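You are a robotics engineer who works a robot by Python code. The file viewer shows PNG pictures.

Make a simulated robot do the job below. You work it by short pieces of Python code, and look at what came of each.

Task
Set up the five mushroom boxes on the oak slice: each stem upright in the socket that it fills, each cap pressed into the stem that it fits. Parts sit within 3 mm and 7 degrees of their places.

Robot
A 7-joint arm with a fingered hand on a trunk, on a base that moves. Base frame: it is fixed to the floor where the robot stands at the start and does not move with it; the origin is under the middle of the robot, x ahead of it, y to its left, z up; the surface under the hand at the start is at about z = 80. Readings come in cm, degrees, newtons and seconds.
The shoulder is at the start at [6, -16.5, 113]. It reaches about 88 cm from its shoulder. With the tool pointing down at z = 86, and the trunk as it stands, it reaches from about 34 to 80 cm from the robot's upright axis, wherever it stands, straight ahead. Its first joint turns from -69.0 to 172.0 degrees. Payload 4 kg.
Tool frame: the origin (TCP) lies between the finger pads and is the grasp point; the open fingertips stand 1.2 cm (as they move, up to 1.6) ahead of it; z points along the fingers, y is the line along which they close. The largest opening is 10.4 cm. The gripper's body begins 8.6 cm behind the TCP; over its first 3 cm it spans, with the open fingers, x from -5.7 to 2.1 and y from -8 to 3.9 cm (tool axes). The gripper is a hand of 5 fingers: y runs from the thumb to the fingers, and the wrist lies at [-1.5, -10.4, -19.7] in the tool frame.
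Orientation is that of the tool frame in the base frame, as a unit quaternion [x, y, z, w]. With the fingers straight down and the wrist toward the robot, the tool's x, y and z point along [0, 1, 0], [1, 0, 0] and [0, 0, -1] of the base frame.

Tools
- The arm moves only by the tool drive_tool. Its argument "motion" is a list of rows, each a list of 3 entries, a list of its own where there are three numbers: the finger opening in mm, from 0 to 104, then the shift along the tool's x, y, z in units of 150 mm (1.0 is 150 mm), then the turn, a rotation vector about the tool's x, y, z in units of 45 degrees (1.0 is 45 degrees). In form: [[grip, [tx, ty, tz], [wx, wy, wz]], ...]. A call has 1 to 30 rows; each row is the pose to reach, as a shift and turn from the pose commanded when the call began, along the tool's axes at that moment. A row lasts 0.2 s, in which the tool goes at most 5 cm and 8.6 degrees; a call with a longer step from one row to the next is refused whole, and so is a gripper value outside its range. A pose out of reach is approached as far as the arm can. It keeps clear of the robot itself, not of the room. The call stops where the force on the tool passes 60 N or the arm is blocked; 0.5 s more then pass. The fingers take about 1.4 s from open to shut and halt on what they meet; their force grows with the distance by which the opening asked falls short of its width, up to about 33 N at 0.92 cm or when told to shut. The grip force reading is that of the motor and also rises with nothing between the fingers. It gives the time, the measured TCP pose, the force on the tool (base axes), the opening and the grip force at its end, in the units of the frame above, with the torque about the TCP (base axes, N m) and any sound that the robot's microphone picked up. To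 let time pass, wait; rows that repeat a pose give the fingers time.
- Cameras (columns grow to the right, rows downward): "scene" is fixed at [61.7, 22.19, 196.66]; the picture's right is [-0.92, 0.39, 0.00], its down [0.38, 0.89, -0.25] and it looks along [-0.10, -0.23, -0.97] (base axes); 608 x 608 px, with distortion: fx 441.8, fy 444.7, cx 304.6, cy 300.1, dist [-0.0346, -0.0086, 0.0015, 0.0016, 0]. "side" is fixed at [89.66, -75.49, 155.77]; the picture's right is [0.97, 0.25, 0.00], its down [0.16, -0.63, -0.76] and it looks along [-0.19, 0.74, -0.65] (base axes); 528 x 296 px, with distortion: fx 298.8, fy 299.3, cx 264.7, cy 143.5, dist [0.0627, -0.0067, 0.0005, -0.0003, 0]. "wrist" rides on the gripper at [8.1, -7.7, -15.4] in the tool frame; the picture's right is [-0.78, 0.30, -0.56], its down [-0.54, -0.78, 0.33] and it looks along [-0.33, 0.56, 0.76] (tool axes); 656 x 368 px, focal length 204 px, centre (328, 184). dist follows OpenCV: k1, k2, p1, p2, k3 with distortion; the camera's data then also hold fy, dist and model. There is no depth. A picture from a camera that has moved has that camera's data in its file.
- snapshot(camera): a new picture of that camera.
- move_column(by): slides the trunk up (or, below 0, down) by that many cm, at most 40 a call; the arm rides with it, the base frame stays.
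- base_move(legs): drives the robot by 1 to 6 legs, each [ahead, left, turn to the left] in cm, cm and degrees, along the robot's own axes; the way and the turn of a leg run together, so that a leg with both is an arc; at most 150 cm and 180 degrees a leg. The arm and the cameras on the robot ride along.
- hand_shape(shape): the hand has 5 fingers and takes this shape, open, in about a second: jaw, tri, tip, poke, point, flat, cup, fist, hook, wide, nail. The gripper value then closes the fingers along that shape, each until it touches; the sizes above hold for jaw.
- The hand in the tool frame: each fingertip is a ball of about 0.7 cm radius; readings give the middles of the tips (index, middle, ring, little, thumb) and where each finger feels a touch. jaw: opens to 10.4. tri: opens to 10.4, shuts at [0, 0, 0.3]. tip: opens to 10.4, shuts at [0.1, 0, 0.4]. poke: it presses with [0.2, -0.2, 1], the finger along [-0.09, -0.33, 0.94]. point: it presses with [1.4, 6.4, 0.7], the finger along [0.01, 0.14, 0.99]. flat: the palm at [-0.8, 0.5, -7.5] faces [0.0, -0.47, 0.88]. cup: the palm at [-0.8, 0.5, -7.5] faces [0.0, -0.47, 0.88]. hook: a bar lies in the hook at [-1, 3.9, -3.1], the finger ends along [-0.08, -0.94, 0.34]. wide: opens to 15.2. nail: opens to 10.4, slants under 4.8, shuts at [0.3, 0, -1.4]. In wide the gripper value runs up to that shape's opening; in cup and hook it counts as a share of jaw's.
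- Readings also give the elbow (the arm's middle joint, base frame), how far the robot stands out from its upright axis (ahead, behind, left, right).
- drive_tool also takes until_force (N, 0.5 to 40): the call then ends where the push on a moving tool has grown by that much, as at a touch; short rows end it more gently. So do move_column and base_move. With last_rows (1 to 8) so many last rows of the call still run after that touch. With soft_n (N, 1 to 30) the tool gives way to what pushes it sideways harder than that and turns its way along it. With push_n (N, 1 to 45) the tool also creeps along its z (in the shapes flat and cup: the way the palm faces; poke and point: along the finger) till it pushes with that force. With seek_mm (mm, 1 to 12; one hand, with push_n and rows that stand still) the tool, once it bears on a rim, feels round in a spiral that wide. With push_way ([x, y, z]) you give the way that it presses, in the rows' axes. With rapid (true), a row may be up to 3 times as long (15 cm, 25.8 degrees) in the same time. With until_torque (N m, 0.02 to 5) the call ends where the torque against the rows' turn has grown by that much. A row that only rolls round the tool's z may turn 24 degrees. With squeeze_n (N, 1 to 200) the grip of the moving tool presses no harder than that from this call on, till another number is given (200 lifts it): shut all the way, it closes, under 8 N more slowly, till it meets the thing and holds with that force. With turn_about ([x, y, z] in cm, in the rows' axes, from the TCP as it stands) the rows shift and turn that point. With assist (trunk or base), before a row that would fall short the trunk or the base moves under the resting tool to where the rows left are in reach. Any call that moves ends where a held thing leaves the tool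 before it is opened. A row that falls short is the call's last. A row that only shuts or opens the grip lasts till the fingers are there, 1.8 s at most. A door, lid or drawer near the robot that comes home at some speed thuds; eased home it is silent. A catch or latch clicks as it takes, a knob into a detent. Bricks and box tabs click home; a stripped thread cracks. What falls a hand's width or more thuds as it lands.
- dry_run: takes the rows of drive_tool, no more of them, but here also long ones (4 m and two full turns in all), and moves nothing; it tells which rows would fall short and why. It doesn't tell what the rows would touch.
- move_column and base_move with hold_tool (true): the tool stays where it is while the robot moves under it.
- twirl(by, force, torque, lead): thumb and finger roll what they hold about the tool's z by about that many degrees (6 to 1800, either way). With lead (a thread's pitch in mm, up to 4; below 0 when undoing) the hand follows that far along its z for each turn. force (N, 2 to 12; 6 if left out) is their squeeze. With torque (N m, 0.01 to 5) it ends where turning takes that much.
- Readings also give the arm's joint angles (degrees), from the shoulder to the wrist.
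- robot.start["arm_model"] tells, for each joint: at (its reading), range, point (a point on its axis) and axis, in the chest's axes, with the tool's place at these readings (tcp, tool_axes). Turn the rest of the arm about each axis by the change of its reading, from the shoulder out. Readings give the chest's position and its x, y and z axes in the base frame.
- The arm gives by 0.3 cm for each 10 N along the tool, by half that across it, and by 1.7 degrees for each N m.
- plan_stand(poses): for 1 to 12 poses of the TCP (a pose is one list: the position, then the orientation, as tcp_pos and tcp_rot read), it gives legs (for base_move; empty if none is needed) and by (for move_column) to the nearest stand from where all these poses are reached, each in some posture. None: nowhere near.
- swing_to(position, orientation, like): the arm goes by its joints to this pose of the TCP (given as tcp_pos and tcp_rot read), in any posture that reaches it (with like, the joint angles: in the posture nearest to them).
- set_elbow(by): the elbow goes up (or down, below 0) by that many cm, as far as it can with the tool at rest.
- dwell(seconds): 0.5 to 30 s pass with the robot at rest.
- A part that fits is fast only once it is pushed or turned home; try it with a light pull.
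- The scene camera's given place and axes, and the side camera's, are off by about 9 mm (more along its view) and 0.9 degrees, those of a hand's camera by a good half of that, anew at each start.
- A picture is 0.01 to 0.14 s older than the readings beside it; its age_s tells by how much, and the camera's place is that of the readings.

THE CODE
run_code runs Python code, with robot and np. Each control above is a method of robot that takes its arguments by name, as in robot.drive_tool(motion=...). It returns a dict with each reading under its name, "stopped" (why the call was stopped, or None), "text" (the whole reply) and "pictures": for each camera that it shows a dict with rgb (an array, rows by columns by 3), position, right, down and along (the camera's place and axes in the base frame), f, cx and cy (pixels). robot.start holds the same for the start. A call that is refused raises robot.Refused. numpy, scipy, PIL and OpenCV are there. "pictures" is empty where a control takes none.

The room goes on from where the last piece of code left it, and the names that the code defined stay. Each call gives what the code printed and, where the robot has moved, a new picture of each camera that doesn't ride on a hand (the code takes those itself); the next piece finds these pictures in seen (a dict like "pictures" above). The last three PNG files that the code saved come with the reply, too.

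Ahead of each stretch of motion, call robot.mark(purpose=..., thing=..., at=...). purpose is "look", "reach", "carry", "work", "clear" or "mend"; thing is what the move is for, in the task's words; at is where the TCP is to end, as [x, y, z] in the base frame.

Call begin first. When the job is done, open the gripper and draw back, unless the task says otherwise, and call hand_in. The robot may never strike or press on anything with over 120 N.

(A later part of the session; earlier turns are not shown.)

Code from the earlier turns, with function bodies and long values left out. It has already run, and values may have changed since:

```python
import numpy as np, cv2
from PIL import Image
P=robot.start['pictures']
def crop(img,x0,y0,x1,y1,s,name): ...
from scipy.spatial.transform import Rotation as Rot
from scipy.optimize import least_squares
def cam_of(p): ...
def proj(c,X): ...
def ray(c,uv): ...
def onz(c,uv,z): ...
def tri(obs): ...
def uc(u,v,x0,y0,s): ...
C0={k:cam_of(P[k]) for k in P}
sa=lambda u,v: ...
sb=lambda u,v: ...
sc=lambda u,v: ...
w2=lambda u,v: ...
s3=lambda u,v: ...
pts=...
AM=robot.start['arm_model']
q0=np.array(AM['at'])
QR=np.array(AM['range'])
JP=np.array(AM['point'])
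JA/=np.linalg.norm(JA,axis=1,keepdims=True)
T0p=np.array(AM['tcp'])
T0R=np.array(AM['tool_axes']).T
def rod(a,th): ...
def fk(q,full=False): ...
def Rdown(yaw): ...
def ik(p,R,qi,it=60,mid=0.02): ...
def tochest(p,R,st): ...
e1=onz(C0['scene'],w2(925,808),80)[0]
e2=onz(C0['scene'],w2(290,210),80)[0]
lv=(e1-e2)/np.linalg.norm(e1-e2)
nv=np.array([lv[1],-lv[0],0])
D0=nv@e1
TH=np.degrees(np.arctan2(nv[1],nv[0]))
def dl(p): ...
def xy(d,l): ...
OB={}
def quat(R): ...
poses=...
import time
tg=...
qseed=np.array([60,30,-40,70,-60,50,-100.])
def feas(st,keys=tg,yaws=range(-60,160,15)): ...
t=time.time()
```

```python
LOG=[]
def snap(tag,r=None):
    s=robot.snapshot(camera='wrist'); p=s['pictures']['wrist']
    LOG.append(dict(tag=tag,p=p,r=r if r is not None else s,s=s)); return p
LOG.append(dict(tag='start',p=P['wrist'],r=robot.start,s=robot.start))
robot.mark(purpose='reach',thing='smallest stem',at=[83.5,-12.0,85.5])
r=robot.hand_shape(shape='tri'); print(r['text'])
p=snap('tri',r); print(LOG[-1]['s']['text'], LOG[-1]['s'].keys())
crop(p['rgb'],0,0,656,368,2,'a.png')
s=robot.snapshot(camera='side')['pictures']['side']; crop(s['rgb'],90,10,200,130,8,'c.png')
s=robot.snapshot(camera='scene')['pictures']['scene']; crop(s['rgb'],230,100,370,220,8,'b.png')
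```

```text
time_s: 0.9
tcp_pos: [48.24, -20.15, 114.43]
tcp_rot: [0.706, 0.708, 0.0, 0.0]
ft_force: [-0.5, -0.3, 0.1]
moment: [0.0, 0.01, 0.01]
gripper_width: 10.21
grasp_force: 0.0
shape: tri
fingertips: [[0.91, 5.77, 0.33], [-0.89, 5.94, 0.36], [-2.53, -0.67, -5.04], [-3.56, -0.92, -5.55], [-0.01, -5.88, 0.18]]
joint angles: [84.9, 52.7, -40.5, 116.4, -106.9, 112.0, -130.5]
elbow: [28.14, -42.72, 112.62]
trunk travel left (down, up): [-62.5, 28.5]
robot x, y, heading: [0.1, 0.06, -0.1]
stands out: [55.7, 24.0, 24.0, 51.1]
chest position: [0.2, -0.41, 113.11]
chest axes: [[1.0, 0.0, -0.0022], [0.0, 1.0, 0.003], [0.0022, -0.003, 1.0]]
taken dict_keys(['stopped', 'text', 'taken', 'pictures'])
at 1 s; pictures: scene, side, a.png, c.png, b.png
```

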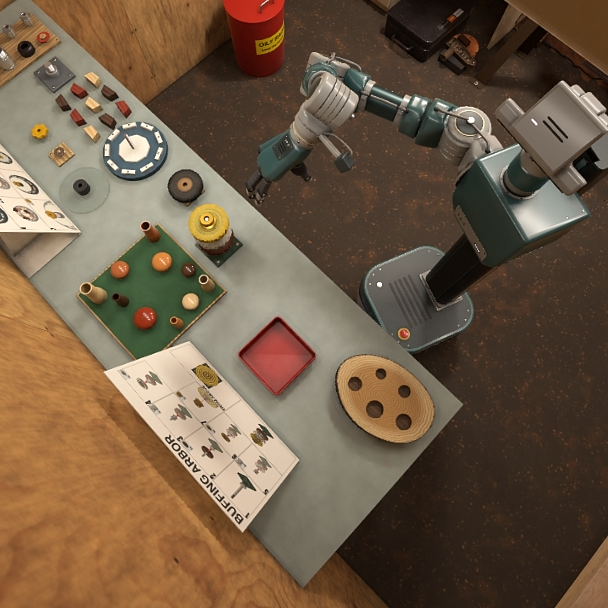

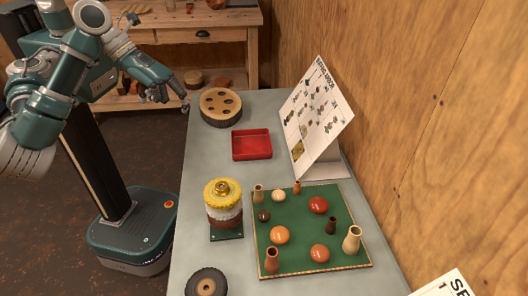

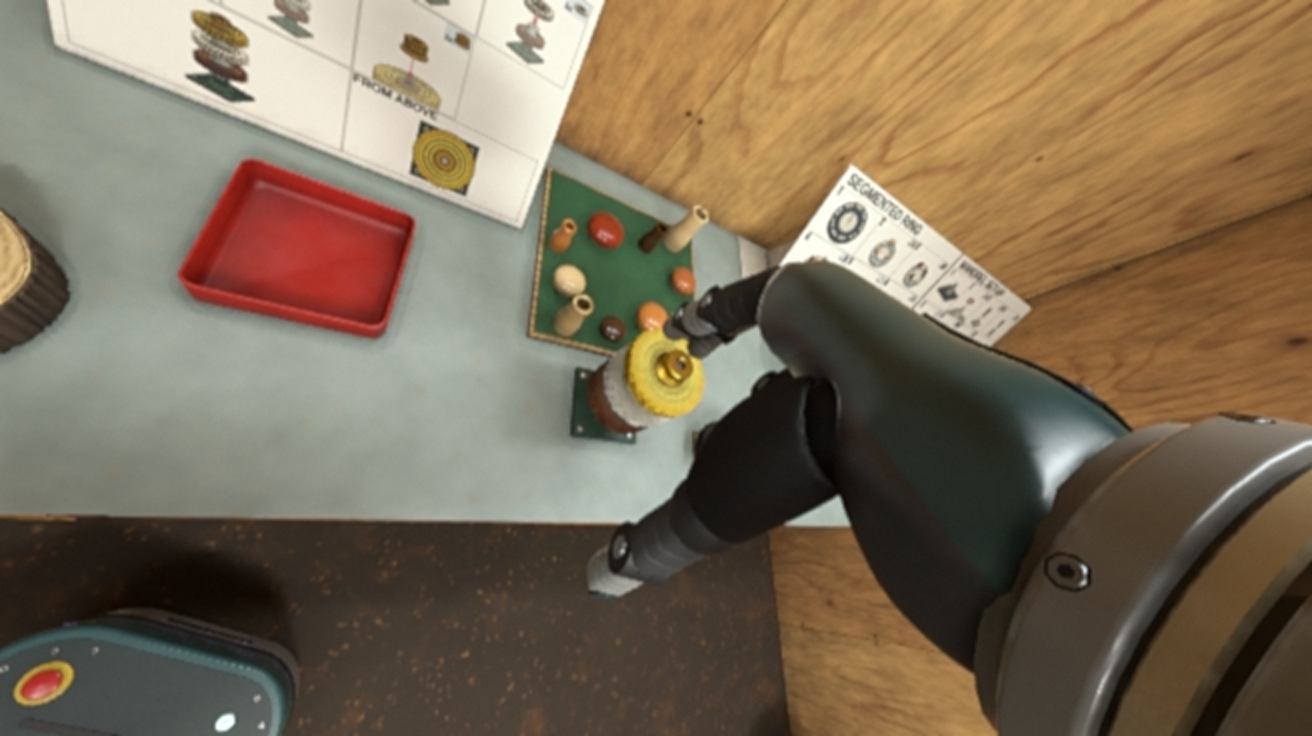

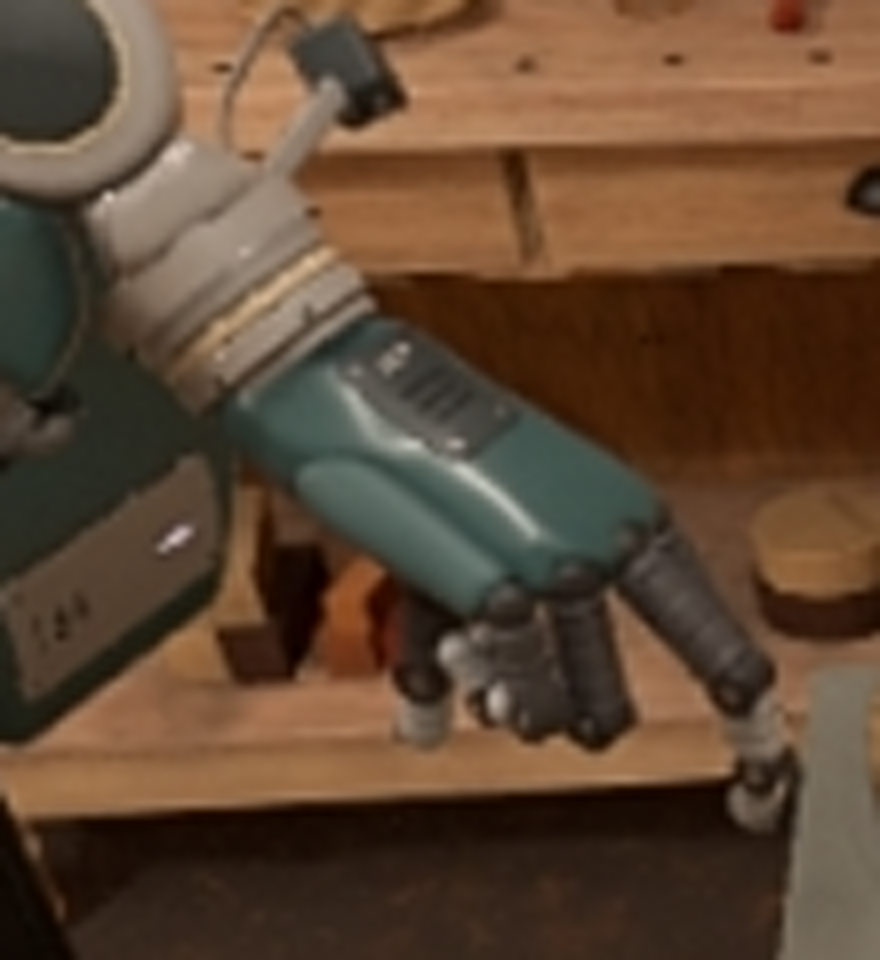

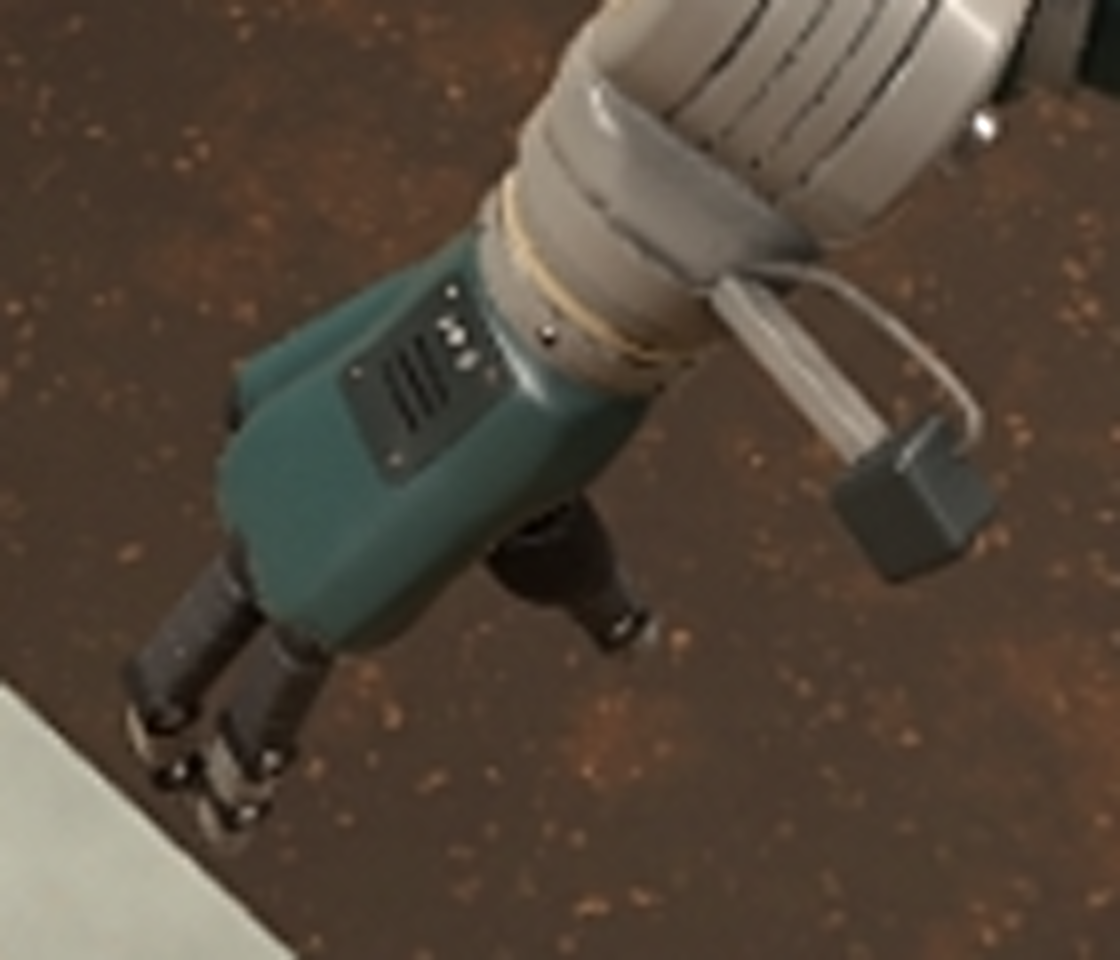

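```python
tgt=xy(-30.5,-30); h=57; th=np.radians(h+0.1)
V=np.array([[np.sin(th),-(1-np.cos(th))],[1-np.cos(th),np.sin(th)]])/th
leg=np.linalg.solve(V,tgt-np.array([0.1,0.06])); print(tgt,leg)
robot.mark(purpose='reach',thing='smallest stem',at=[83.5,-12.0,85.5])
r=robot.base_move(legs=[[float(leg[0]),float(leg[1]),float(h+0.1)]]); print(r['text'])
print(dl(r['robot x, y, heading'][:2]))
if not r['stopped']:
    r=robot.move_column(by=10,hold_tool=True); print(r['text'])
p=snap('stand',r); crop(p['rgb'],0,0,656,368,2,'a.png')
```

```text
[ 15.51 -26.08] [  1.09 -31.62]
time_s: 4.0
tcp_pos: [57.97, 4.26, 114.29]
tcp_rot: [0.273, 0.962, -0.001, 0.0]
ft_force: [-0.9, 0.4, -0.7]
moment: [0.01, 0.01, 0.0]
gripper_width: 10.21
grasp_force: 0.1
shape: tri
fingertips: [[0.91, 5.77, 0.33], [-0.89, 5.94, 0.36], [-2.55, -0.67, -5.52], [-3.71, -0.88, -6.24], [0.03, -5.94, 0.17]]
joint angles: [84.8, 52.7, -40.5, 116.4, -106.9, 112.0, -130.5]
elbow: [66.63, -24.94, 112.9]
trunk travel left (down, up): [-62.5, 28.5]
robot x, y, heading: [15.69, -26.09, 58.4]
stands out: [55.7, 24.0, 24.0, 51.1]
chest position: [16.12, -26.12, 112.98]
chest axes: [[0.5264, 0.8503, -0.0019], [-0.8503, 0.5264, 0.0027], [0.0033, 0.0002, 1.0]]
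[-30.34 -30.08]
time_s: 6.1
tcp_pos: [58.15, 4.26, 114.31]
tcp_rot: [0.273, 0.962, -0.001, -0.001]
ft_force: [-0.5, -0.4, 0.2]
moment: [0.0, -0.02, 0.0]
gripper_width: 10.21
grasp_force: 0.0
shape: tri
fingertips: [[0.91, 5.77, 0.33], [-0.89, 5.94, 0.36], [-2.55, -0.67, -5.52], [-3.71, -0.88, -6.24], [0.03, -5.94, 0.17]]
joint angles: [70.1, 59.9, -43.0, 125.6, -113.8, 99.7, -127.7]
elbow: [66.72, -29.98, 118.17]
trunk travel left (down, up): [-72.5, 18.5]
robot x, y, heading: [15.7, -26.1, 58.5]
stands out: [55.8, 24.0, 24.0, 53.4]
chest position: [16.23, -26.08, 122.86]
chest axes: [[0.5261, 0.8504, -0.0021], [-0.8504, 0.5261, 0.0031], [0.0037, 0.0002, 1.0]]
at 6 s; pictures: scene, side, a.png
```

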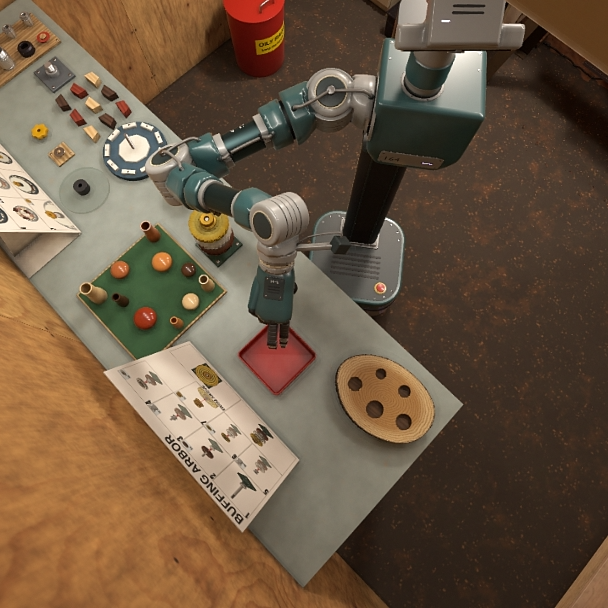

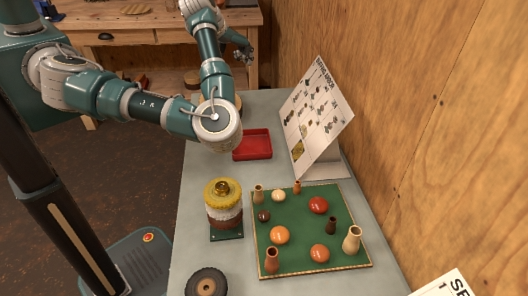

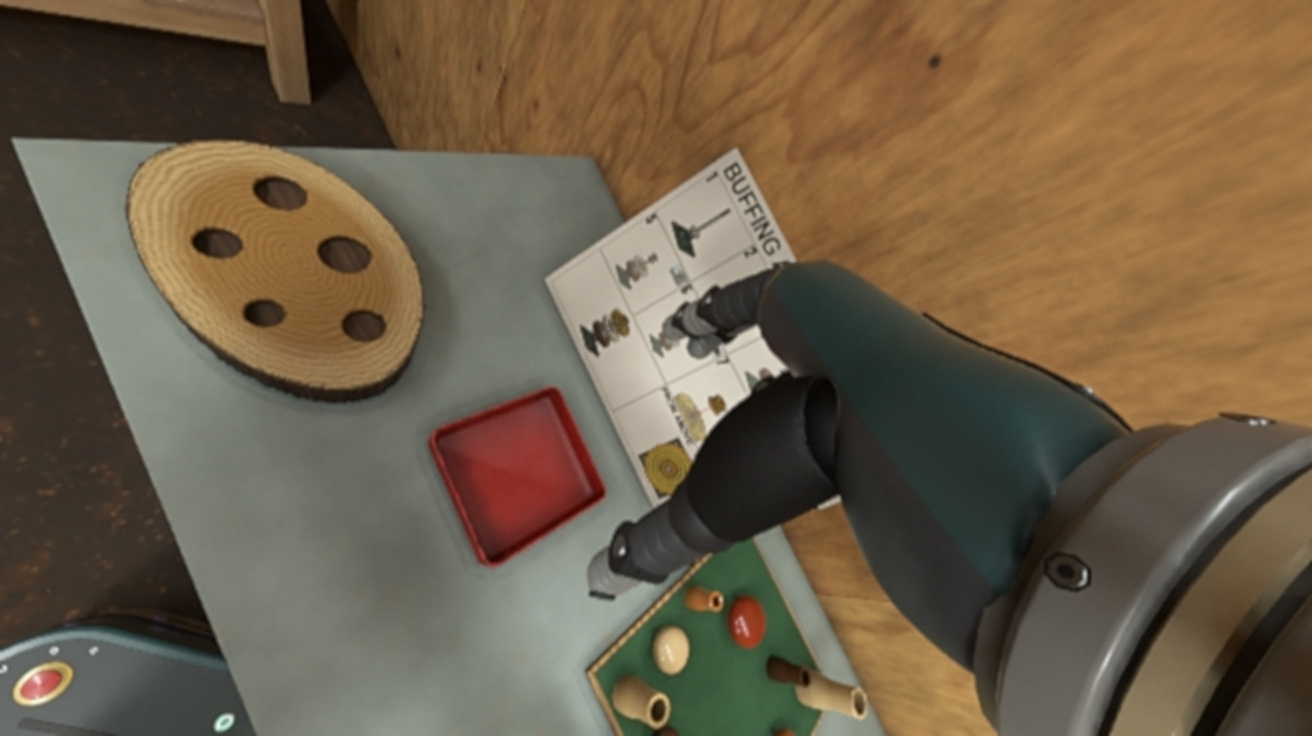

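```python
from scipy.interpolate import PchipInterpolator
ST={'r':r,'cp':np.array(r['tcp_pos'],float),'cR':Rot.from_quat(r['tcp_rot']).as_matrix(),'g':104.}
def yaw_of(R): return np.degrees(np.arctan2(R[1,1],R[0,1]))
def resync(r):
    ST['cp']=np.array(r['tcp_pos'],float); ST['cR']=Rot.from_quat(r['tcp_rot']).as_matrix()
def rows_of(poses):
    out=[]
    for p,R,g in poses:
        out.append([float(g),[float(a) for a in ST['cR'].T@(np.array(p)-ST['cp'])/15],[float(a) for a in np.degrees(Rot.from_matrix(ST['cR'].T@R).as_rotvec())/45]])
    return out
def path(wps,v=4.2,w=7.5,acc=1.6,vend=None):
    """wps: (pos, R or yaw, grip); a smooth path through them, eased at both ends"""
    Ps=[ST['cp']]+[np.array(a[0],float) for a in wps]
    Rs=[ST['cR']]+[Rdown(a[1]) if np.isscalar(a[1]) else a[1] for a in wps]
    Gs=[ST['g']]+[a[2] for a in wps]
    rv=[np.degrees(Rot.from_matrix(Rs[0].T@R).as_rotvec()) for R in Rs]
    k=[0]
    for i in range(1,len(Ps)): k.append(k[-1]+max(np.linalg.norm(Ps[i]-Ps[i-1]),np.linalg.norm(rv[i]-rv[i-1])*v/w,1e-3))
    f=PchipInterpolator(k,np.c_[np.array(Ps),np.array(rv),Gs]); u=np.linspace(0,k[-1],600); X=f(u)
    ds=np.maximum(np.linalg.norm(np.diff(X[:,:3],axis=0),axis=1),np.linalg.norm(np.diff(X[:,3:6],axis=0),axis=1)*v/w)+1e-7
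    s=np.r_[0,np.cumsum(ds)]; sm=(s[1:]+s[:-1])/2
    vel=np.minimum(v,np.minimum(np.sqrt(2*acc*sm+.04),np.sqrt(2*(vend or acc)*(s[-1]-sm)+.04)))
    t=np.r_[0,np.cumsum(ds/vel)]; n=max(1,int(np.ceil(t[-1])))
    Y=f(np.interp(np.arange(1,n+1)*t[-1]/n,t,u))
    return [(y[:3],Rs[0]@Rot.from_rotvec(np.radians(y[3:6])).as_matrix(),float(np.clip(y[6],0,104))) for y in Y]
def brief(r):
    R=Rot.from_quat(r['tcp_rot']).as_matrix()
    print('t',r['time_s'],'stop',r['stopped'],'tcp',r['tcp_pos'],'err',np.array(r['tcp_pos'])-ST['cp'],'yaw %.1f'%yaw_of(R),'z',R[:,2].round(3),'F',r['ft_force'],'M',r['moment'],'w',r['gripper_width'],'gf',r['grasp_force'])
    print('  tips',[r['fingertips'][i] for i in (0,1,4)],'q',r['joint angles'],'elbow',r['elbow'],dl(r['elbow']),'chest z',r['chest position'][2])
    known=['time_s','tcp_pos','tcp_rot','ft_force:','moment','gripper_width','grasp_force','shape','fingertips','joint angles','elbow','trunk travel','robot x','stands out','chest']
    for l in r['text'].split('\n'):
        if not any(l.startswith(k) for k in known): print('  >>',l)
def drive(poses,**kw):
    r=robot.drive_tool(motion=rows_of(poses),**kw); ST['r']=r
    ST['cp'],ST['cR'],ST['g']=np.array(poses[-1][0],float),poses[-1][1],poses[-1][2]
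    brief(r)
    if r['stopped'] or 'push_n' in kw or 'soft_n' in kw: resync(r)
    return r
def dry(poses): print(len(poses),'rows;',robot.dry_run(motion=rows_of(poses))['text'])
ps=path([([76,-8,107],22,60),([83.3,-12.0,98],0,45)])
dry(ps)
robot.mark(purpose='reach',thing='smallest stem',at=[83.5,-12.0,85.5])
r=drive(ps); p=snap('overS5',r); crop(p['rgb'],0,0,656,368,2,'a.png')
```

```text
11 rows; every row is in reach
fingertips at the last pose, as now bent (base frame): [[88.9, -11.2, 97.8], [89.0, -13.0, 97.7], [82.4, -14.6, 103.6], [82.3, -15.8, 104.3], [77.1, -12.1, 97.9]]
t 9.4 stop None tcp [83.15, -12.08, 98.22] err [-0.15 -0.08  0.22] yaw 0.2 z [-0. -0. -1.] F [-0.1, 0.1, -0.1] M [0.04, 0.01, -0.03] w 4.35 gf 0.0
  tips [[0.74, 2.94, 0.37], [-0.95, 2.96, 0.36], [0.09, -3.01, 0.28]] q [44.3, 85.5, -49.7, 106.1, -131.4, 79.3, -97.4] elbow [63.91, -44.37, 120.87] [  7.43 -65.19] chest z 122.86
  >> joints allow a turn about the tool's z of: [290.0, -50.0]
at 9 s; pictures: scene, side, a.png
```

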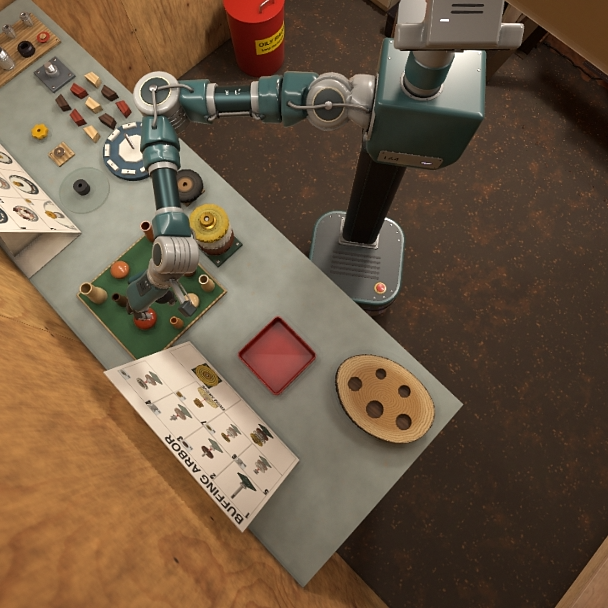

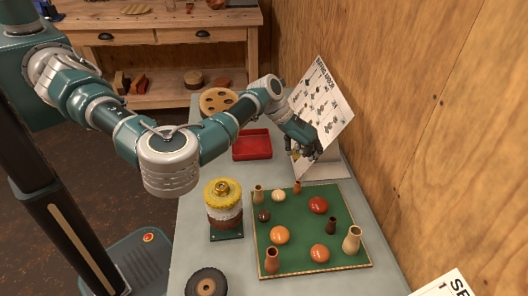

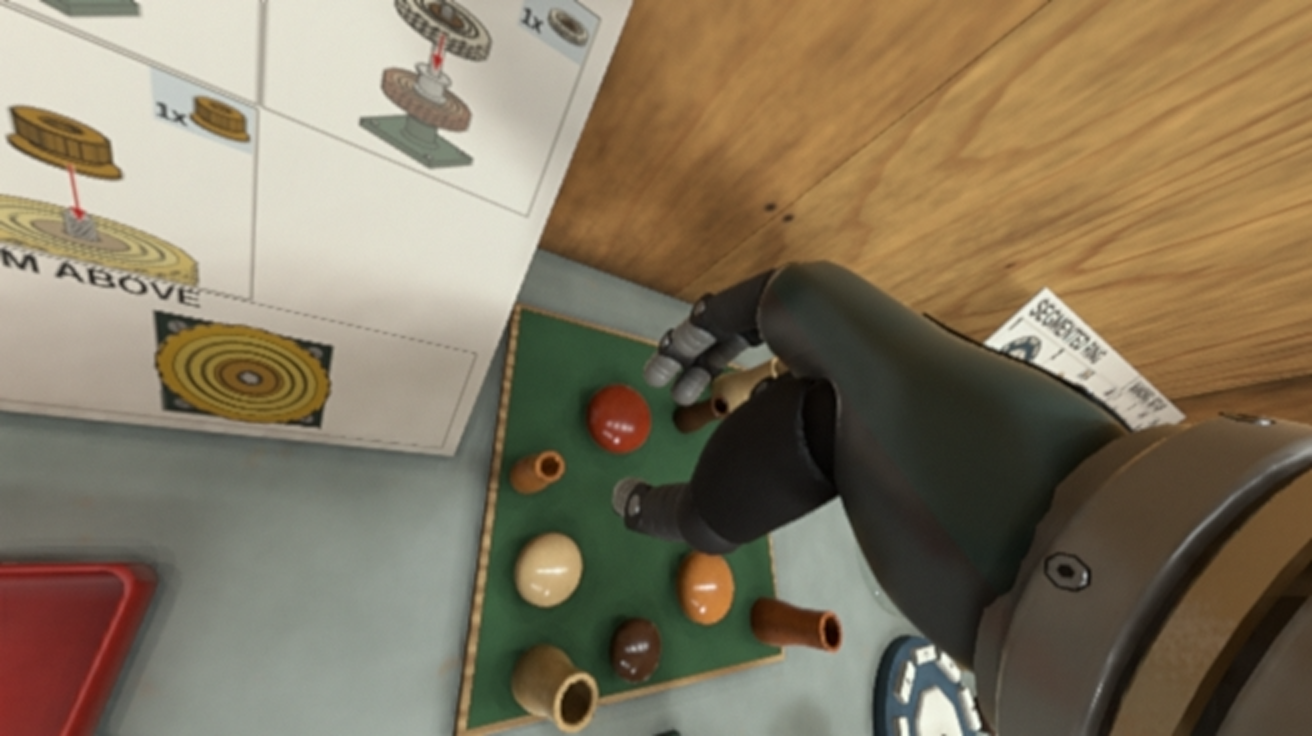

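```python
crop(LOG[-1]['p']['rgb'],220,140,430,368,5,'a.png')
crop(LOG[-2]['p']['rgb'],280,265,450,368,7,'b.png')
crop(LOG[0]['p']['rgb'],250,75,370,230,7,'c.png')
for L in LOG:
    c=cam_of(L['p']); R=Rot.from_quat(L['r']['tcp_rot']).as_matrix(); t=np.array(L['r']['tcp_pos'])
    print(L['tag'],R.T@(c['t']-t),(c['R']@R).round(4).ravel().tolist())
```

```text
start [  8.11  -7.78 -15.38] [-0.7767, 0.2951, -0.5564, -0.5336, -0.7776, 0.3325, -0.3346, 0.5552, 0.7614]
tri [  8.1   -7.77 -15.39] [-0.7772, 0.2954, -0.5555, -0.5332, -0.778, 0.3323, -0.334, 0.5545, 0.7622]
stand [  8.04  -7.67 -15.43] [-0.7768, 0.2951, -0.5563, -0.5337, -0.7773, 0.333, -0.3342, 0.5556, 0.7613]
overS5 [  8.37  -7.56 -15.46] [-0.777, 0.2938, -0.5567, -0.5325, -0.7785, 0.3324, -0.3358, 0.5547, 0.7613]
at 9 s; pictures: a.png, b.png, c.png
```

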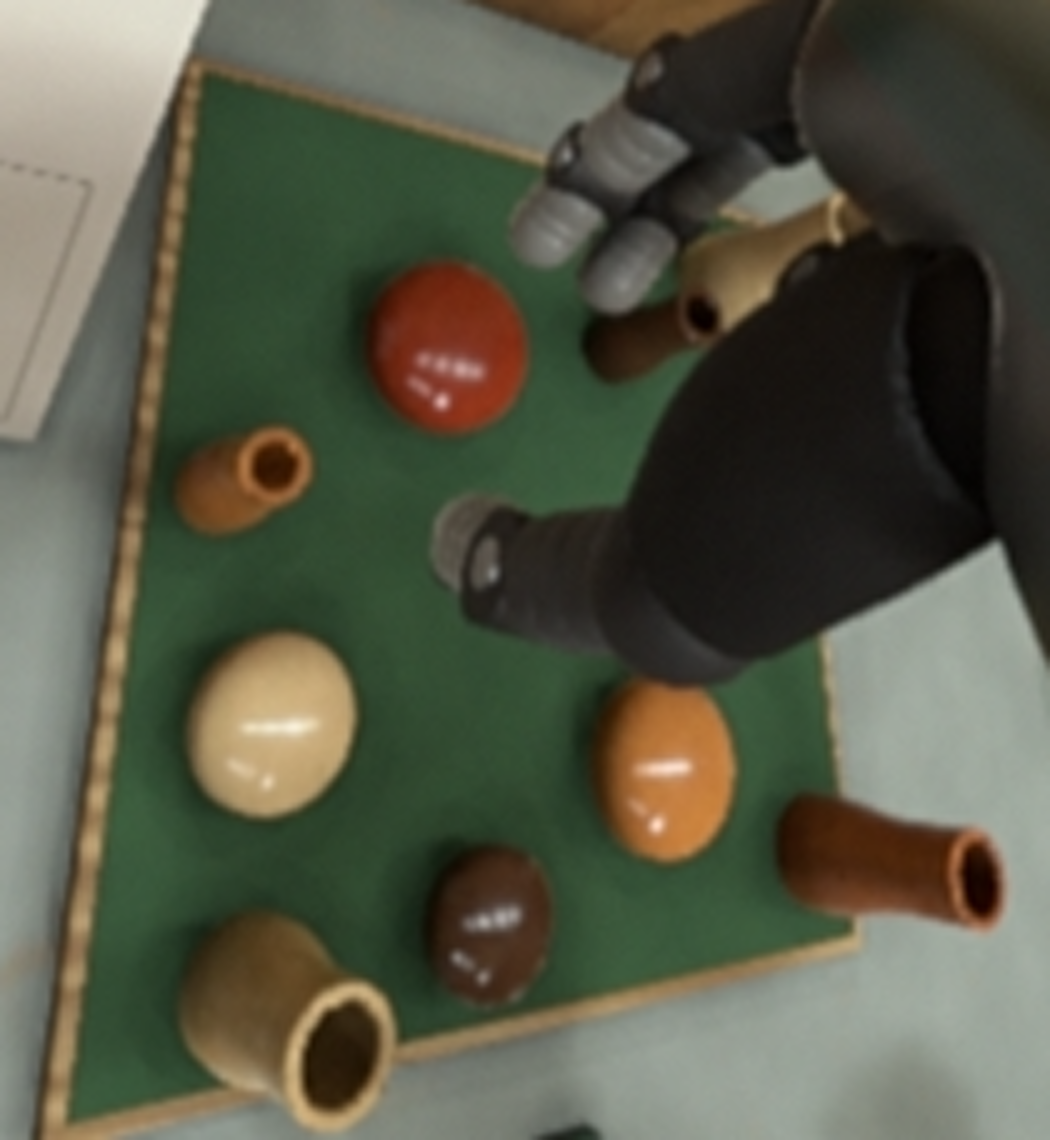

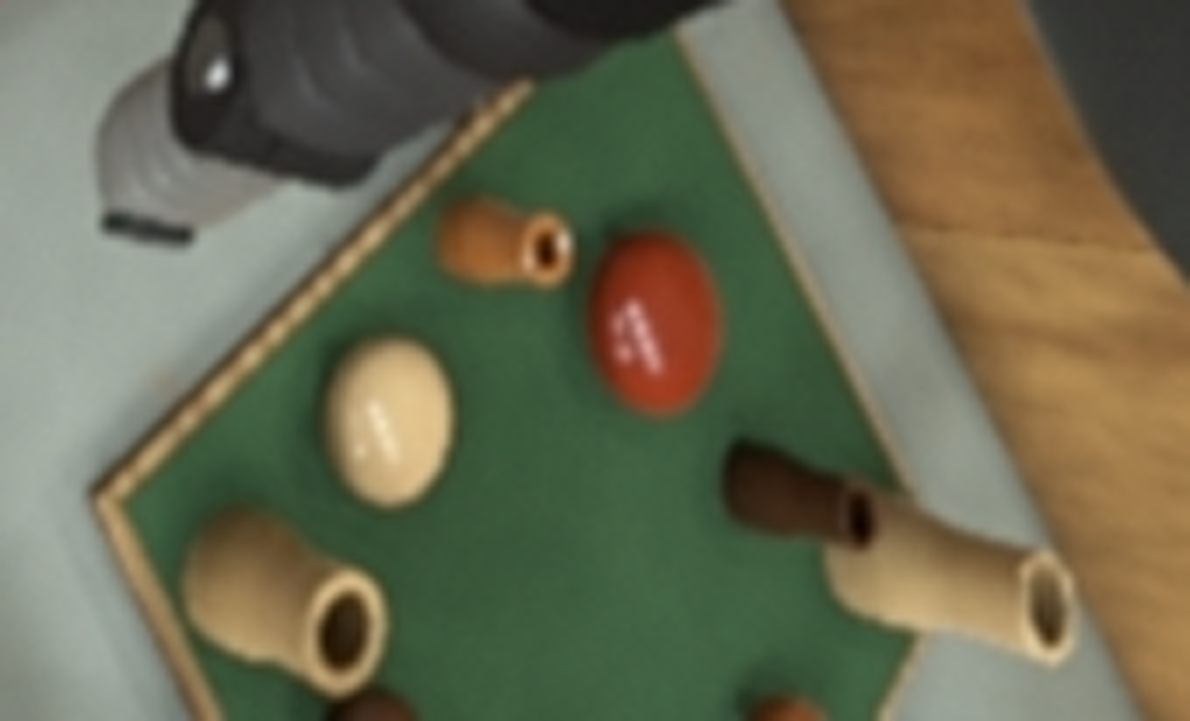

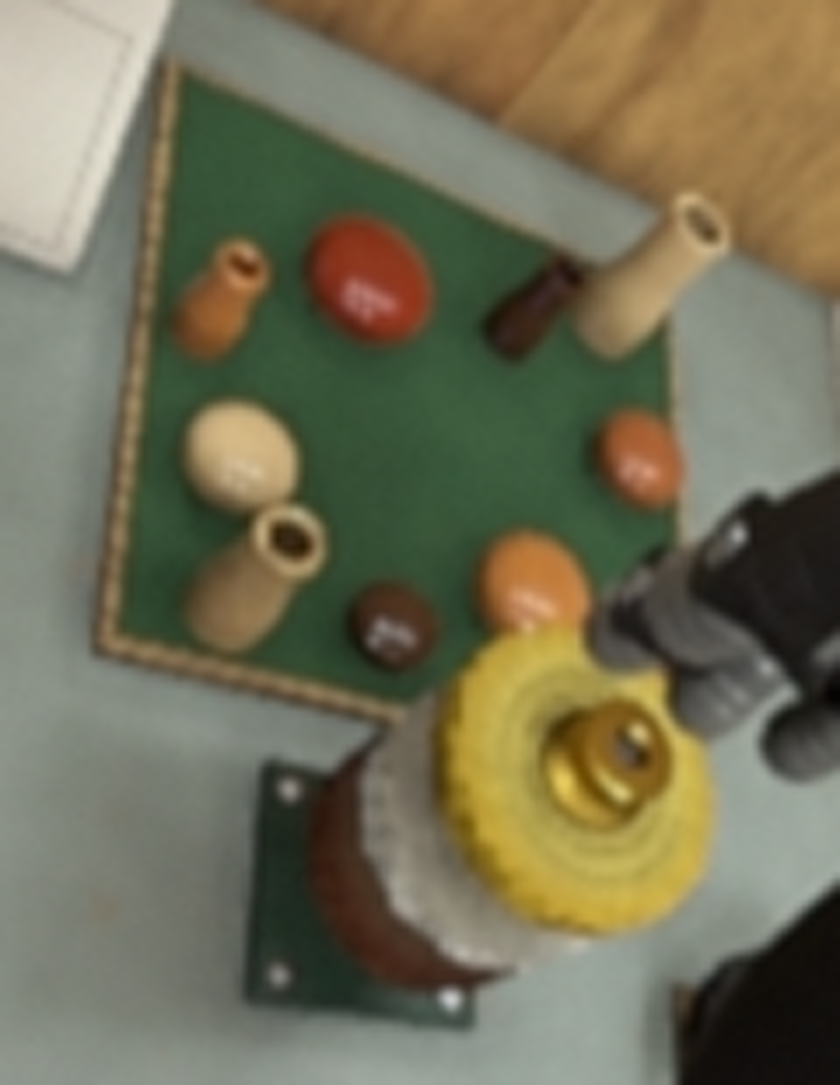

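```python
p=snap('overS5b',ST['r']); print(p['position'],LOG[-2]['p']['position'],p['age_s'], np.abs(p['rgb'].astype(int)-LOG[-2]['p']['rgb']).mean())
from scipy.ndimage import map_coordinates, gaussian_filter1d
c_=cam_of(LOG[0]['p']); R_=Rot.from_quat(robot.start['tcp_rot']).as_matrix()
MT=np.array([8.10,-7.75,-15.39]); MR=c_['R']@R_
def toolpose(p):
    c=cam_of(p); R=c['R'].T@MR; return c['t']-R@MT,R
for L in LOG: print(L['tag'],toolpose(L['p'])[0],L['r']['tcp_pos'])
VW={'scene':P['scene'],'side':P['side'],'start':LOG[0]['p'],'stand':LOG[2]['p'],'overS5':LOG[-1]['p']}
a5=lambda u,v:uc(u,v,220,140,5); b7=lambda u,v:uc(u,v,280,265,7); c7=lambda u,v:uc(u,v,250,75,7)
PO=[]
for k,v in pts.items():
    if k[0]=='C' or k[0]=='T' or k=='tabc': continue
    PO+= [('scene',k,v[0]),('side',k,v[1])]
PO+=[('start','S1',c7(703,225)),('start','S3',c7(290,541)),('start','S5',c7(243,265)),('start','arb',c7(627,742)),('start','cardlow',c7(68,274)),
 ('stand','S1',b7(1048,606)),('stand','S3',b7(343,630)),('stand','S4',b7(859,517)),('stand','S5',b7(547,249)),('stand','cardlow2',w2(545,280)),('stand','cardtop2',w2(737,148)),
 ('stand','H1',w2(345,254)),('stand','H2',w2(281,193)),('stand','H3',w2(364,326)),('stand','H4',w2(218,242)),('stand','H5',w2(265,313)),
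 ('overS5','S2',a5(979,878)),('overS5','S3',a5(341,1054)),('overS5','S4',a5(703,317)),('overS5','S5',a5(276,464)),('overS5','cardlow',a5(37,441))]
def vcam(n,m,dv):
    p=VW[n]; c=cam_of(p)
    if n in('scene','side'):
        c['t']=c['t']+dv[:3]; c['R']=c['R']@Rot.from_rotvec(np.radians(dv[3:])).as_matrix().T; return c
    return wcam(p,m,dv)
def wcam(p,m=None,dv=np.zeros(6)):
    m=CAL['m'] if m is None else m
    c=cam_of(p); t,R=toolpose(p); R=Rot.from_rotvec(np.radians(dv[3:])).as_matrix()@R; t=t+dv[:3]
    c['t']=t+R@(MT+m[:3]); c['R']=MR@Rot.from_rotvec(np.radians(m[3:])).as_matrix().T@R.T; return c
names=sorted({k for _,k,_ in PO}); vs=list(VW)
def unpack(x): return x[:6],{n:x[6+6*i:12+6*i] for i,n in enumerate(vs)},{k:x[6+6*len(vs)+3*i:9+6*len(vs)+3*i] for i,k in enumerate(names)}
def res(x):
    m,dv,X=unpack(x); cs={n:vcam(n,m,dv[n]) for n in vs}; o=[]
    for n,k,uv in PO: o+=list((proj(cs[n],X[k])[0]-uv)/(0.7 if k[:4]=='card' or k=='arb' else 0.3))
    o+=list(m/np.r_[[.3]*3,[.35]*3])
    for n in vs: o+=list(dv[n]/(np.r_[[.7]*3,[.6]*3] if n in('scene','side') else np.r_[[.1]*3,[.12]*3]))
    return np.array(o)
x0=np.r_[np.zeros(6+6*len(vs)),np.concatenate([OB[k] for k in names])]
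so=least_squares(res,x0,loss='soft_l1'); m,dv,X=unpack(so.x); print('cost',so.cost,'m',m, np.sqrt(np.diag(np.linalg.inv(so.jac.T@so.jac)))[:6])
for n in vs: print(n,dv[n])
for k in names: print(k,X[k])
rr=res(so.x)[:2*len(PO)].reshape(-1,2)
print([(PO[i][:2],rr[i].round(1).tolist()) for i in range(len(PO)) if np.abs(rr[i]).max()>1.5])
CAL={'m':m,'dv':dv}
c=wcam(VW['overS5']); t,R=toolpose(VW['overS5'])
im=cv2.resize(np.ascontiguousarray(VW['overS5']['rgb'][140:290,280:400]),None,fx=7,fy=7,interpolation=cv2.INTER_CUBIC)
for cc,col in [(c,(0,255,0)),(cam_of(VW['overS5']),(255,0,0))]:
  for i in (0,1,4):
    X3=t+R@np.array(ST['r']['fingertips'][i]); uv=proj(cc,X3)[0]; rad=0.7/((X3-cc['t'])@cc['R'][2])*204
    cv2.circle(im,(int((uv[0]-280+.5)*7),int((uv[1]-140+.5)*7)),int(rad*7),col,1)
Image.fromarray(im).save('a.png')
```

```text
[ 75.61  -3.73 113.7 ] [ 75.61  -3.73 113.7 ] 0.038 1.8424189201131143
start [ 48.24 -20.19 114.38] [48.27, -20.2, 114.39]
tri [ 48.21 -20.14 114.42] [48.24, -20.15, 114.43]
stand [ 58.24   4.31 114.35] [58.15, 4.26, 114.31]
overS5 [ 83.33 -11.83  98.29] [83.15, -12.08, 98.22]
overS5b [ 83.33 -11.83  98.29] [83.15, -12.08, 98.22]
cost 12.401707254111418 m [-0.45 -0.14  0.29  0.05 -0.12 -0.21] [0.23 0.19 0.45 0.2  0.21 0.22]
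scene [ 0.5   0.19  1.1   0.51  0.33 -0.31]
side [ 0.02 -0.29  0.84  0.11 -0.14  0.33]
start [ 0.02  0.01  0.01  0.02 -0.02 -0.01]
stand [ 0.03  0.01 -0.03 -0.02 -0.03  0.  ]
overS5 [-0.07 -0.02  0.    0.01  0.01  0.04]
H1 [45.12 29.05 85.12]
H2 [39.88 34.69 84.94]
H3 [47.03 21.5  84.97]
H4 [36.45 28.12 85.12]
H5 [40.02 21.85 85.14]
S1 [100.69 -27.01  90.09]
S2 [ 81.49 -37.64  89.09]
S3 [ 72.33 -18.01  88.03]
S4 [ 95.03 -22.93  87.28]
S5 [ 83.32 -11.3   86.5 ]
arb [ 65.6  -28.41  98.12]
cardlow [82.3  -6.01 81.19]
cardlow2 [67.16 32.78 81.11]
cardtop [ 96.22  -0.74 106.96]
cardtop2 [ 80.99  38.2  107.01]
[]
at 9 s; pictures: a.png
```

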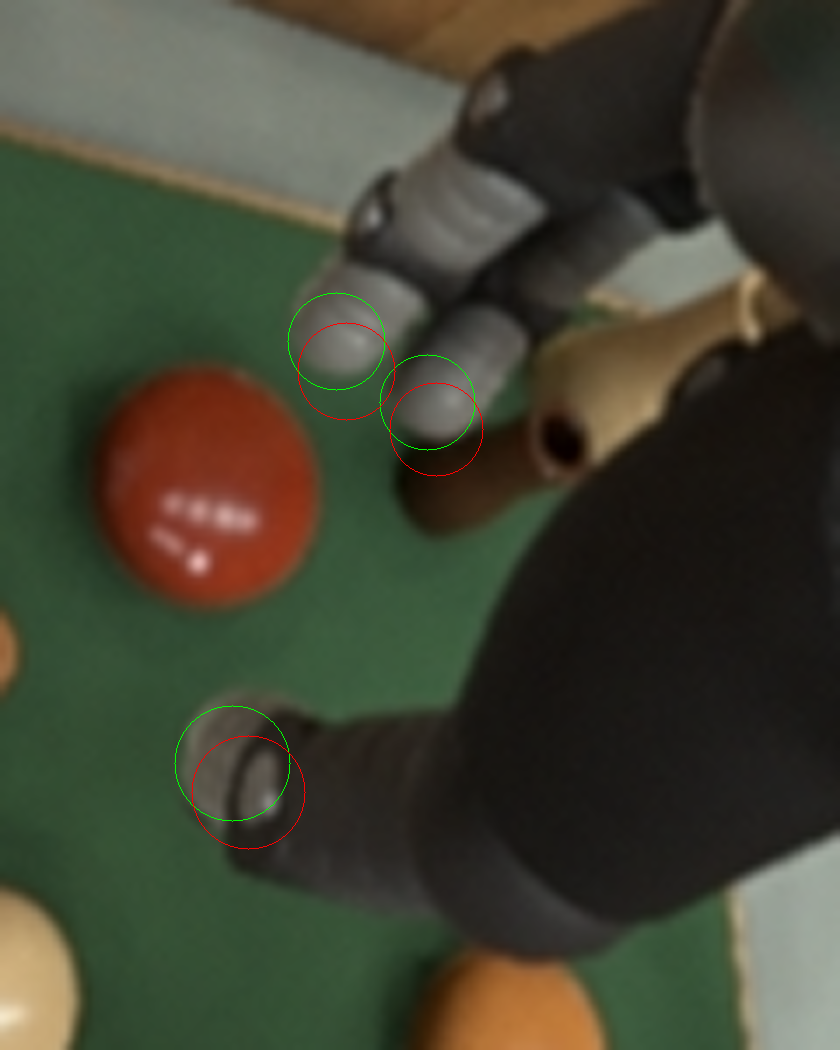

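```python
def cmdpose():
    t=robot.dry_run(motion=[[float(ST['g']),[0,0,0],[0,0,0]]])['text']; import ast
    F=np.array(ast.literal_eval(t.split('(base frame): ')[1].split('\n')[0])); T=np.array(ST['r']['fingertips'])
    return (F-T@ST['cR'].T).mean(0)
print(cmdpose(), seen.keys())
def edgepts(c,img,C,rad,sign,n=40,span=2.2,ch=None,ax=None):
    a=np.linspace(0,2*np.pi,n,endpoint=False); e=np.c_[np.cos(a),np.sin(a),0*a]
    if ax is not None: e=e@ax.T
    u=proj(c,C+rad*e); tg=np.roll(u,-1,0)-np.roll(u,1,0); nr=np.c_[tg[:,1],-tg[:,0]]; nr/=np.linalg.norm(nr,axis=1,keepdims=True)
    nr*=np.sign(((u-u.mean(0))*nr).sum(1))[:,None]
    g=img.astype(float)@(np.array([.4,.4,.2]) if ch is None else np.array(ch)); s=np.arange(-span-1,span+1.01,.1)
    pr=map_coordinates(g,[u[:,1,None]+nr[:,1,None]*s,u[:,0,None]+nr[:,0,None]*s],order=3,mode='nearest')
    d=sign*gaussian_filter1d(pr,4,axis=1,order=1)*10; d[:,:10]=-1e9; d[:,-10:]=-1e9; j=d.argmax(1); w=d.max(1)
    ok=(j>10)&(j<len(s)-11)&(w>max(2,0.35*np.median(w)))
    return (u+nr*s[j][:,None])[ok],w[ok]
def fitcirc(c,img,C,rad,sign,span=2.2,ch=None,it=3,fixr=False,keep=None):
    C=np.array(C,float)
    for i in range(it):
        u,w=edgepts(c,img,C,rad,sign,span=span if i==0 else 1.3,ch=ch)
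        if keep is not None: u=u[keep(u)]
        Q=onz(c,u,C[2])[:,:2]
        so=least_squares(lambda x:np.linalg.norm(Q-x[:2],axis=1)-(rad if fixr else x[2]),[C[0],C[1],rad],loss='cauchy',f_scale=.04)
        C[:2]=so.x[:2]; rad=rad if fixr else so.x[2]
    return C,rad,np.median(np.abs(so.fun)),len(u)
RIN={'S1':1.15,'S2':1.02,'S3':.88,'S4':.72,'S5':.62,'H1':2.12,'H2':1.92,'H3':1.73,'H4':1.53,'H5':1.34}
PO2=[]
for n,k,uv in PO:
    if k in RIN and not(n=='side' and k[0]=='H'):
        c=vcam(n,CAL['m'],CAL['dv'][n]); C,rad,e,nn=fitcirc(c,VW[n]['rgb'],onz(c,uv,X[k][2])[0],RIN[k],1,span=1.5)
        u2=proj(c,C)[0]; print(n,k,'r %.2f e %.3f n %d'%(rad,e,nn),u2-uv); 
        PO2.append((n,k,u2 if np.linalg.norm(u2-uv)<1.0 else uv))
    else: PO2.append((n,k,uv))
PO=PO2
t7=lambda u,v:uc(u,v,280,140,7)
TO=[(np.array(ST['r']['fingertips'][i]),np.array(t7(*uv))) for i,uv in [(0,(341,328)),(1,(430,395)),(4,(238,750))]]
def mcam(m): 
    c=cam_of(VW['start']); c['t']=MT+m[:3]; c['R']=MR@Rot.from_rotvec(np.radians(m[3:])).as_matrix().T; return c
def BA():
    global names,vs,X
    names=sorted({k for _,k,_ in PO}); vs=list(VW)
    def res2(x): return np.r_[res(x),np.concatenate([(proj(mcam(x[:6]),a)[0]-b)/0.9 for a,b in TO])]
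    x0=np.r_[CAL['m'],np.concatenate([CAL['dv'].get(n,np.zeros(6)) for n in vs]),np.concatenate([X[k] for k in names])]
    so=least_squares(res2,x0,loss='soft_l1'); m,dv,X2=unpack(so.x); X.update(X2); CAL['m']=m; CAL['dv']=dv
    print('cost %.1f'%so.cost,'m',m,'sd',np.sqrt(np.diag(np.linalg.inv(so.jac.T@so.jac)))[:6])
    for n in vs: print(' ',n,dv[n])
    print({k:X[k].round(2).tolist() for k in names if k[0] in 'SH'})
    rr=so.fun[:2*len(PO)].reshape(-1,2); print([(PO[i][:2],rr[i].round(1).tolist()) for i in range(len(PO)) if np.abs(rr[i]).max()>1.8],'tips',so.fun[-2*len(TO):])
BA()
```

```text
[ 83.08 -12.06  98.07] dict_keys(['scene', 'side'])
scene S1 r 1.23 e 0.012 n 40 [-0.08 -0.14]
side S1 r 1.19 e 0.012 n 40 [0.22 0.08]
scene S2 r 1.09 e 0.029 n 40 [-0.23 -0.26]
side S2 r 1.06 e 0.024 n 40 [-0.14  0.26]
scene S3 r 0.91 e 0.003 n 40 [-0.13  0.12]
side S3 r 0.88 e 0.033 n 40 [-0.17 -0.04]
scene S4 r 0.80 e 0.024 n 40 [-0.13 -0.17]
side S4 r 0.75 e 0.027 n 40 [-0.2   0.06]
scene S5 r 0.63 e 0.010 n 40 [-0.07  0.12]
side S5 r 0.49 e 0.031 n 40 [ 0.02 -0.02]
scene H1 r 2.17 e 0.028 n 40 [-0.02  0.13]
scene H2 r 1.98 e 0.023 n 40 [-0.06  0.04]
scene H3 r 1.78 e 0.025 n 40 [-0.07  0.14]
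scene H4 r 1.58 e 0.021 n 40 [0.06 0.04]
scene H5 r 1.37 e 0.026 n 40 [0.   0.09]
start S1 r 0.93 e 0.045 n 40 [-0.14  0.04]
start S3 r 0.79 e 0.022 n 40 [ 0.01 -0.15]
start S5 r 0.47 e 0.043 n 40 [0.03 0.13]
stand S1 r 1.09 e 0.048 n 40 [-0.15  0.05]
stand S3 r 0.87 e 0.004 n 40 [0.15 0.15]
stand S4 r 0.71 e 0.057 n 40 [0.28 0.23]
stand S5 r 0.49 e 0.019 n 40 [-0.19  0.17]
stand H1 r 2.10 e 0.026 n 40 [-0.02  0.05]
stand H2 r 1.90 e 0.022 n 40 [-0.05 -0.02]
stand H3 r 1.72 e 0.019 n 40 [-0.01 -0.3 ]
stand H4 r 1.50 e 0.018 n 40 [-0.15  0.4 ]
stand H5 r 1.33 e 0.018 n 40 [-0.33 -0.13]
overS5 S2 r 1.04 e 0.021 n 40 [0.21 0.33]
overS5 S3 r 0.94 e 0.025 n 40 [-0.03  0.23]
overS5 S4 r 0.69 e 0.018 n 39 [-0.39 -0.53]
overS5 S5 r 0.63 e 0.008 n 40 [-0.35  0.39]
cost 13.4 m [-0.51 -0.27  0.42 -0.03 -0.09 -0.26] sd [0.12 0.13 0.18 0.19 0.19 0.21]
  scene [ 0.52  0.16  0.81  0.49  0.41 -0.25]
  side [-0.06 -0.21  0.55  0.19 -0.17  0.4 ]
  start [ 0.03  0.01  0.    0.02 -0.01 -0.  ]
  stand [ 0.01  0.03 -0.03 -0.01 -0.02  0.04]
  overS5 [-0.05 -0.04  0.   -0.01  0.    0.  ]
{'H1': [45.05, 28.95, 85.09], 'H2': [39.81, 34.56, 84.96], 'H3': [46.97, 21.44, 84.99], 'H4': [36.37, 27.99, 85.03], 'H5': [39.94, 21.76, 85.11], 'S1': [100.58, -26.96, 90.0], 'S2': [81.39, -37.66, 89.04], 'S3': [72.25, -18.01, 88.02], 'S4': [94.92, -22.88, 87.27], 'S5': [83.18, -11.32, 86.46]}
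[] tips [-0.14  0.46  0.24 -0.48 -0.15  0.25]
at 9 s; pictures: scene, side
```

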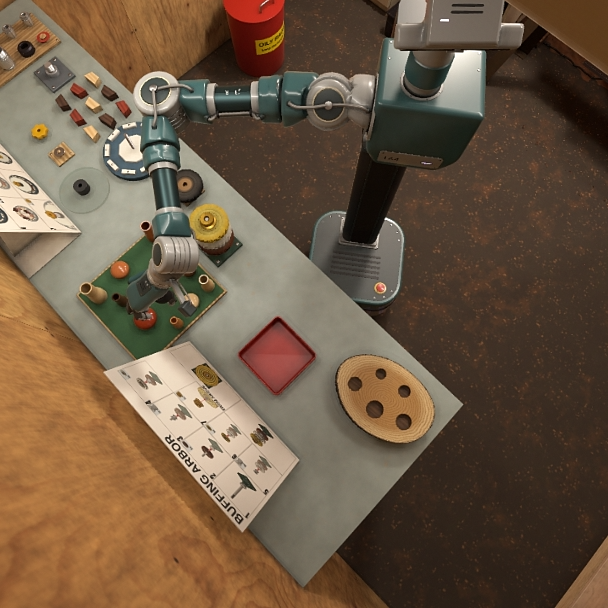

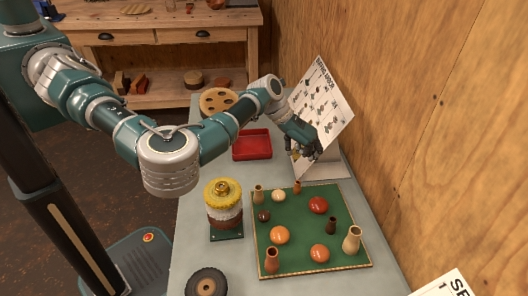

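```python
def unwrap(c,img,xyc,z0,z1,w,s=60):
    d=np.array([xyc[0]-c['t'][0],xyc[1]-c['t'][1],0]); d/=np.linalg.norm(d); e=np.array([d[1],-d[0],0])
    zz,ww=np.meshgrid(np.arange(z1,z0,-1/s),np.arange(-w,w,1/s),indexing='ij')
    Q=np.array([xyc[0],xyc[1],0])+ww[...,None]*e+zz[...,None]*np.array([0,0,1.]); u=proj(c,Q.reshape(-1,3)).reshape(*zz.shape,2).astype(np.float32)
    im=cv2.remap(np.ascontiguousarray(img),u[...,0],u[...,1],cv2.INTER_CUBIC)
    for z in range(int(np.ceil(z0)),int(z1)+1):
        y=int((z1-z)*s); cv2.line(im,(0,y),(12,y),(255,255,255),1); cv2.putText(im,str(z),(14,y+4),0,.4,(255,255,255))
    for x in range(-int(w),int(w)+1):
        for y in range(0,im.shape[0],12): im[y:y+2,min(int((x+w)*s),im.shape[1]-1)]=255
    print('elev %.0f'%np.degrees(np.arctan2(c['t'][2]-(z0+z1)/2,np.linalg.norm(c['t'][:2]-np.array(xyc[:2])))))
    return im
def V(n): return vcam(n,CAL['m'],CAL['dv'][n]),VW[n]['rgb']
ims=[unwrap(*V(n),X[k],77,92,3.2,s=50) for n,k in [('overS5','S2'),('stand','S1'),('start','S1'),('stand','S5')]]
Image.fromarray(np.hstack(ims)).save('a.png')
CP={}
for k,ob in {'Cred':[('overS5',a5(448,347)),('stand',b7(655,323)),('start',c7(370,279))],'Ccr':[('overS5',a5(272,724)),('stand',b7(390,421)),('start',c7(241,457))],'Cbr':[('overS5',a5(489,925)),('start',c7(393,625))],'Cor':[('overS5',a5(665,768))],'Cdor':[('start',c7(640,458))]}.items():
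    CP[k],rr=tri([(V('scene')[0],pts[k][0]),(V('side')[0],pts[k][1])]+[(V(n)[0],uv) for n,uv in ob]); print(k,CP[k],np.array(rr).ravel())
ims=[unwrap(*V(n),CP[k],78,89,3.5,s=45) for n,k in [('start','Cred'),('stand','Cred'),('start','Cdor'),('overS5','Cor')]]
Image.fromarray(np.hstack(ims)).save('b.png')
print('mat inner corners',tri([(V('overS5')[0],a5(68,1118)),(V('stand')[0],b7(125,497)),(V('start')[0],c7(120,632))]))
print('table corner',tri([(V('scene')[0],w2(925,808)),(V('stand')[0],w2(12,137))]))
```

```text
elev 40
elev 37
elev 36
elev 50
Cred [ 90.61 -15.89  83.18] [-0.07 -0.09 -0.13 -0.04  0.37 -0.17  0.04 -0.38 -0.08  0.23]
Ccr [ 78.01 -15.4   83.12] [ 0.12  0.14 -0.22 -0.01  0.51 -0.36 -0.03 -0.3   0.16  0.06]
Cbr [ 75.55 -24.    83.05] [ 0.1   0.03 -0.24 -0.06  0.21 -0.78  0.02  0.03]
Cor [ 81.5  -29.    83.16] [ 0.12  0.03 -0.28  0.01  0.19 -0.63]
Cdor [ 92.89 -31.4   83.11] [-0.15  0.31 -0.21 -0.06  0.16  0.12]
elev 42
elev 45
elev 39
elev 49
mat inner corners (array([ 68.94, -15.08,  81.69]), [array([ 0.5 , -0.42]), array([-0.12,  0.48]), array([-0.38, -0.21])])
table corner (array([22.94, 37.13, 81.08]), [array([ 0.12, -0.1 ]), array([0.45, 0.09])])
at 9 s; pictures: a.png, b.png
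```

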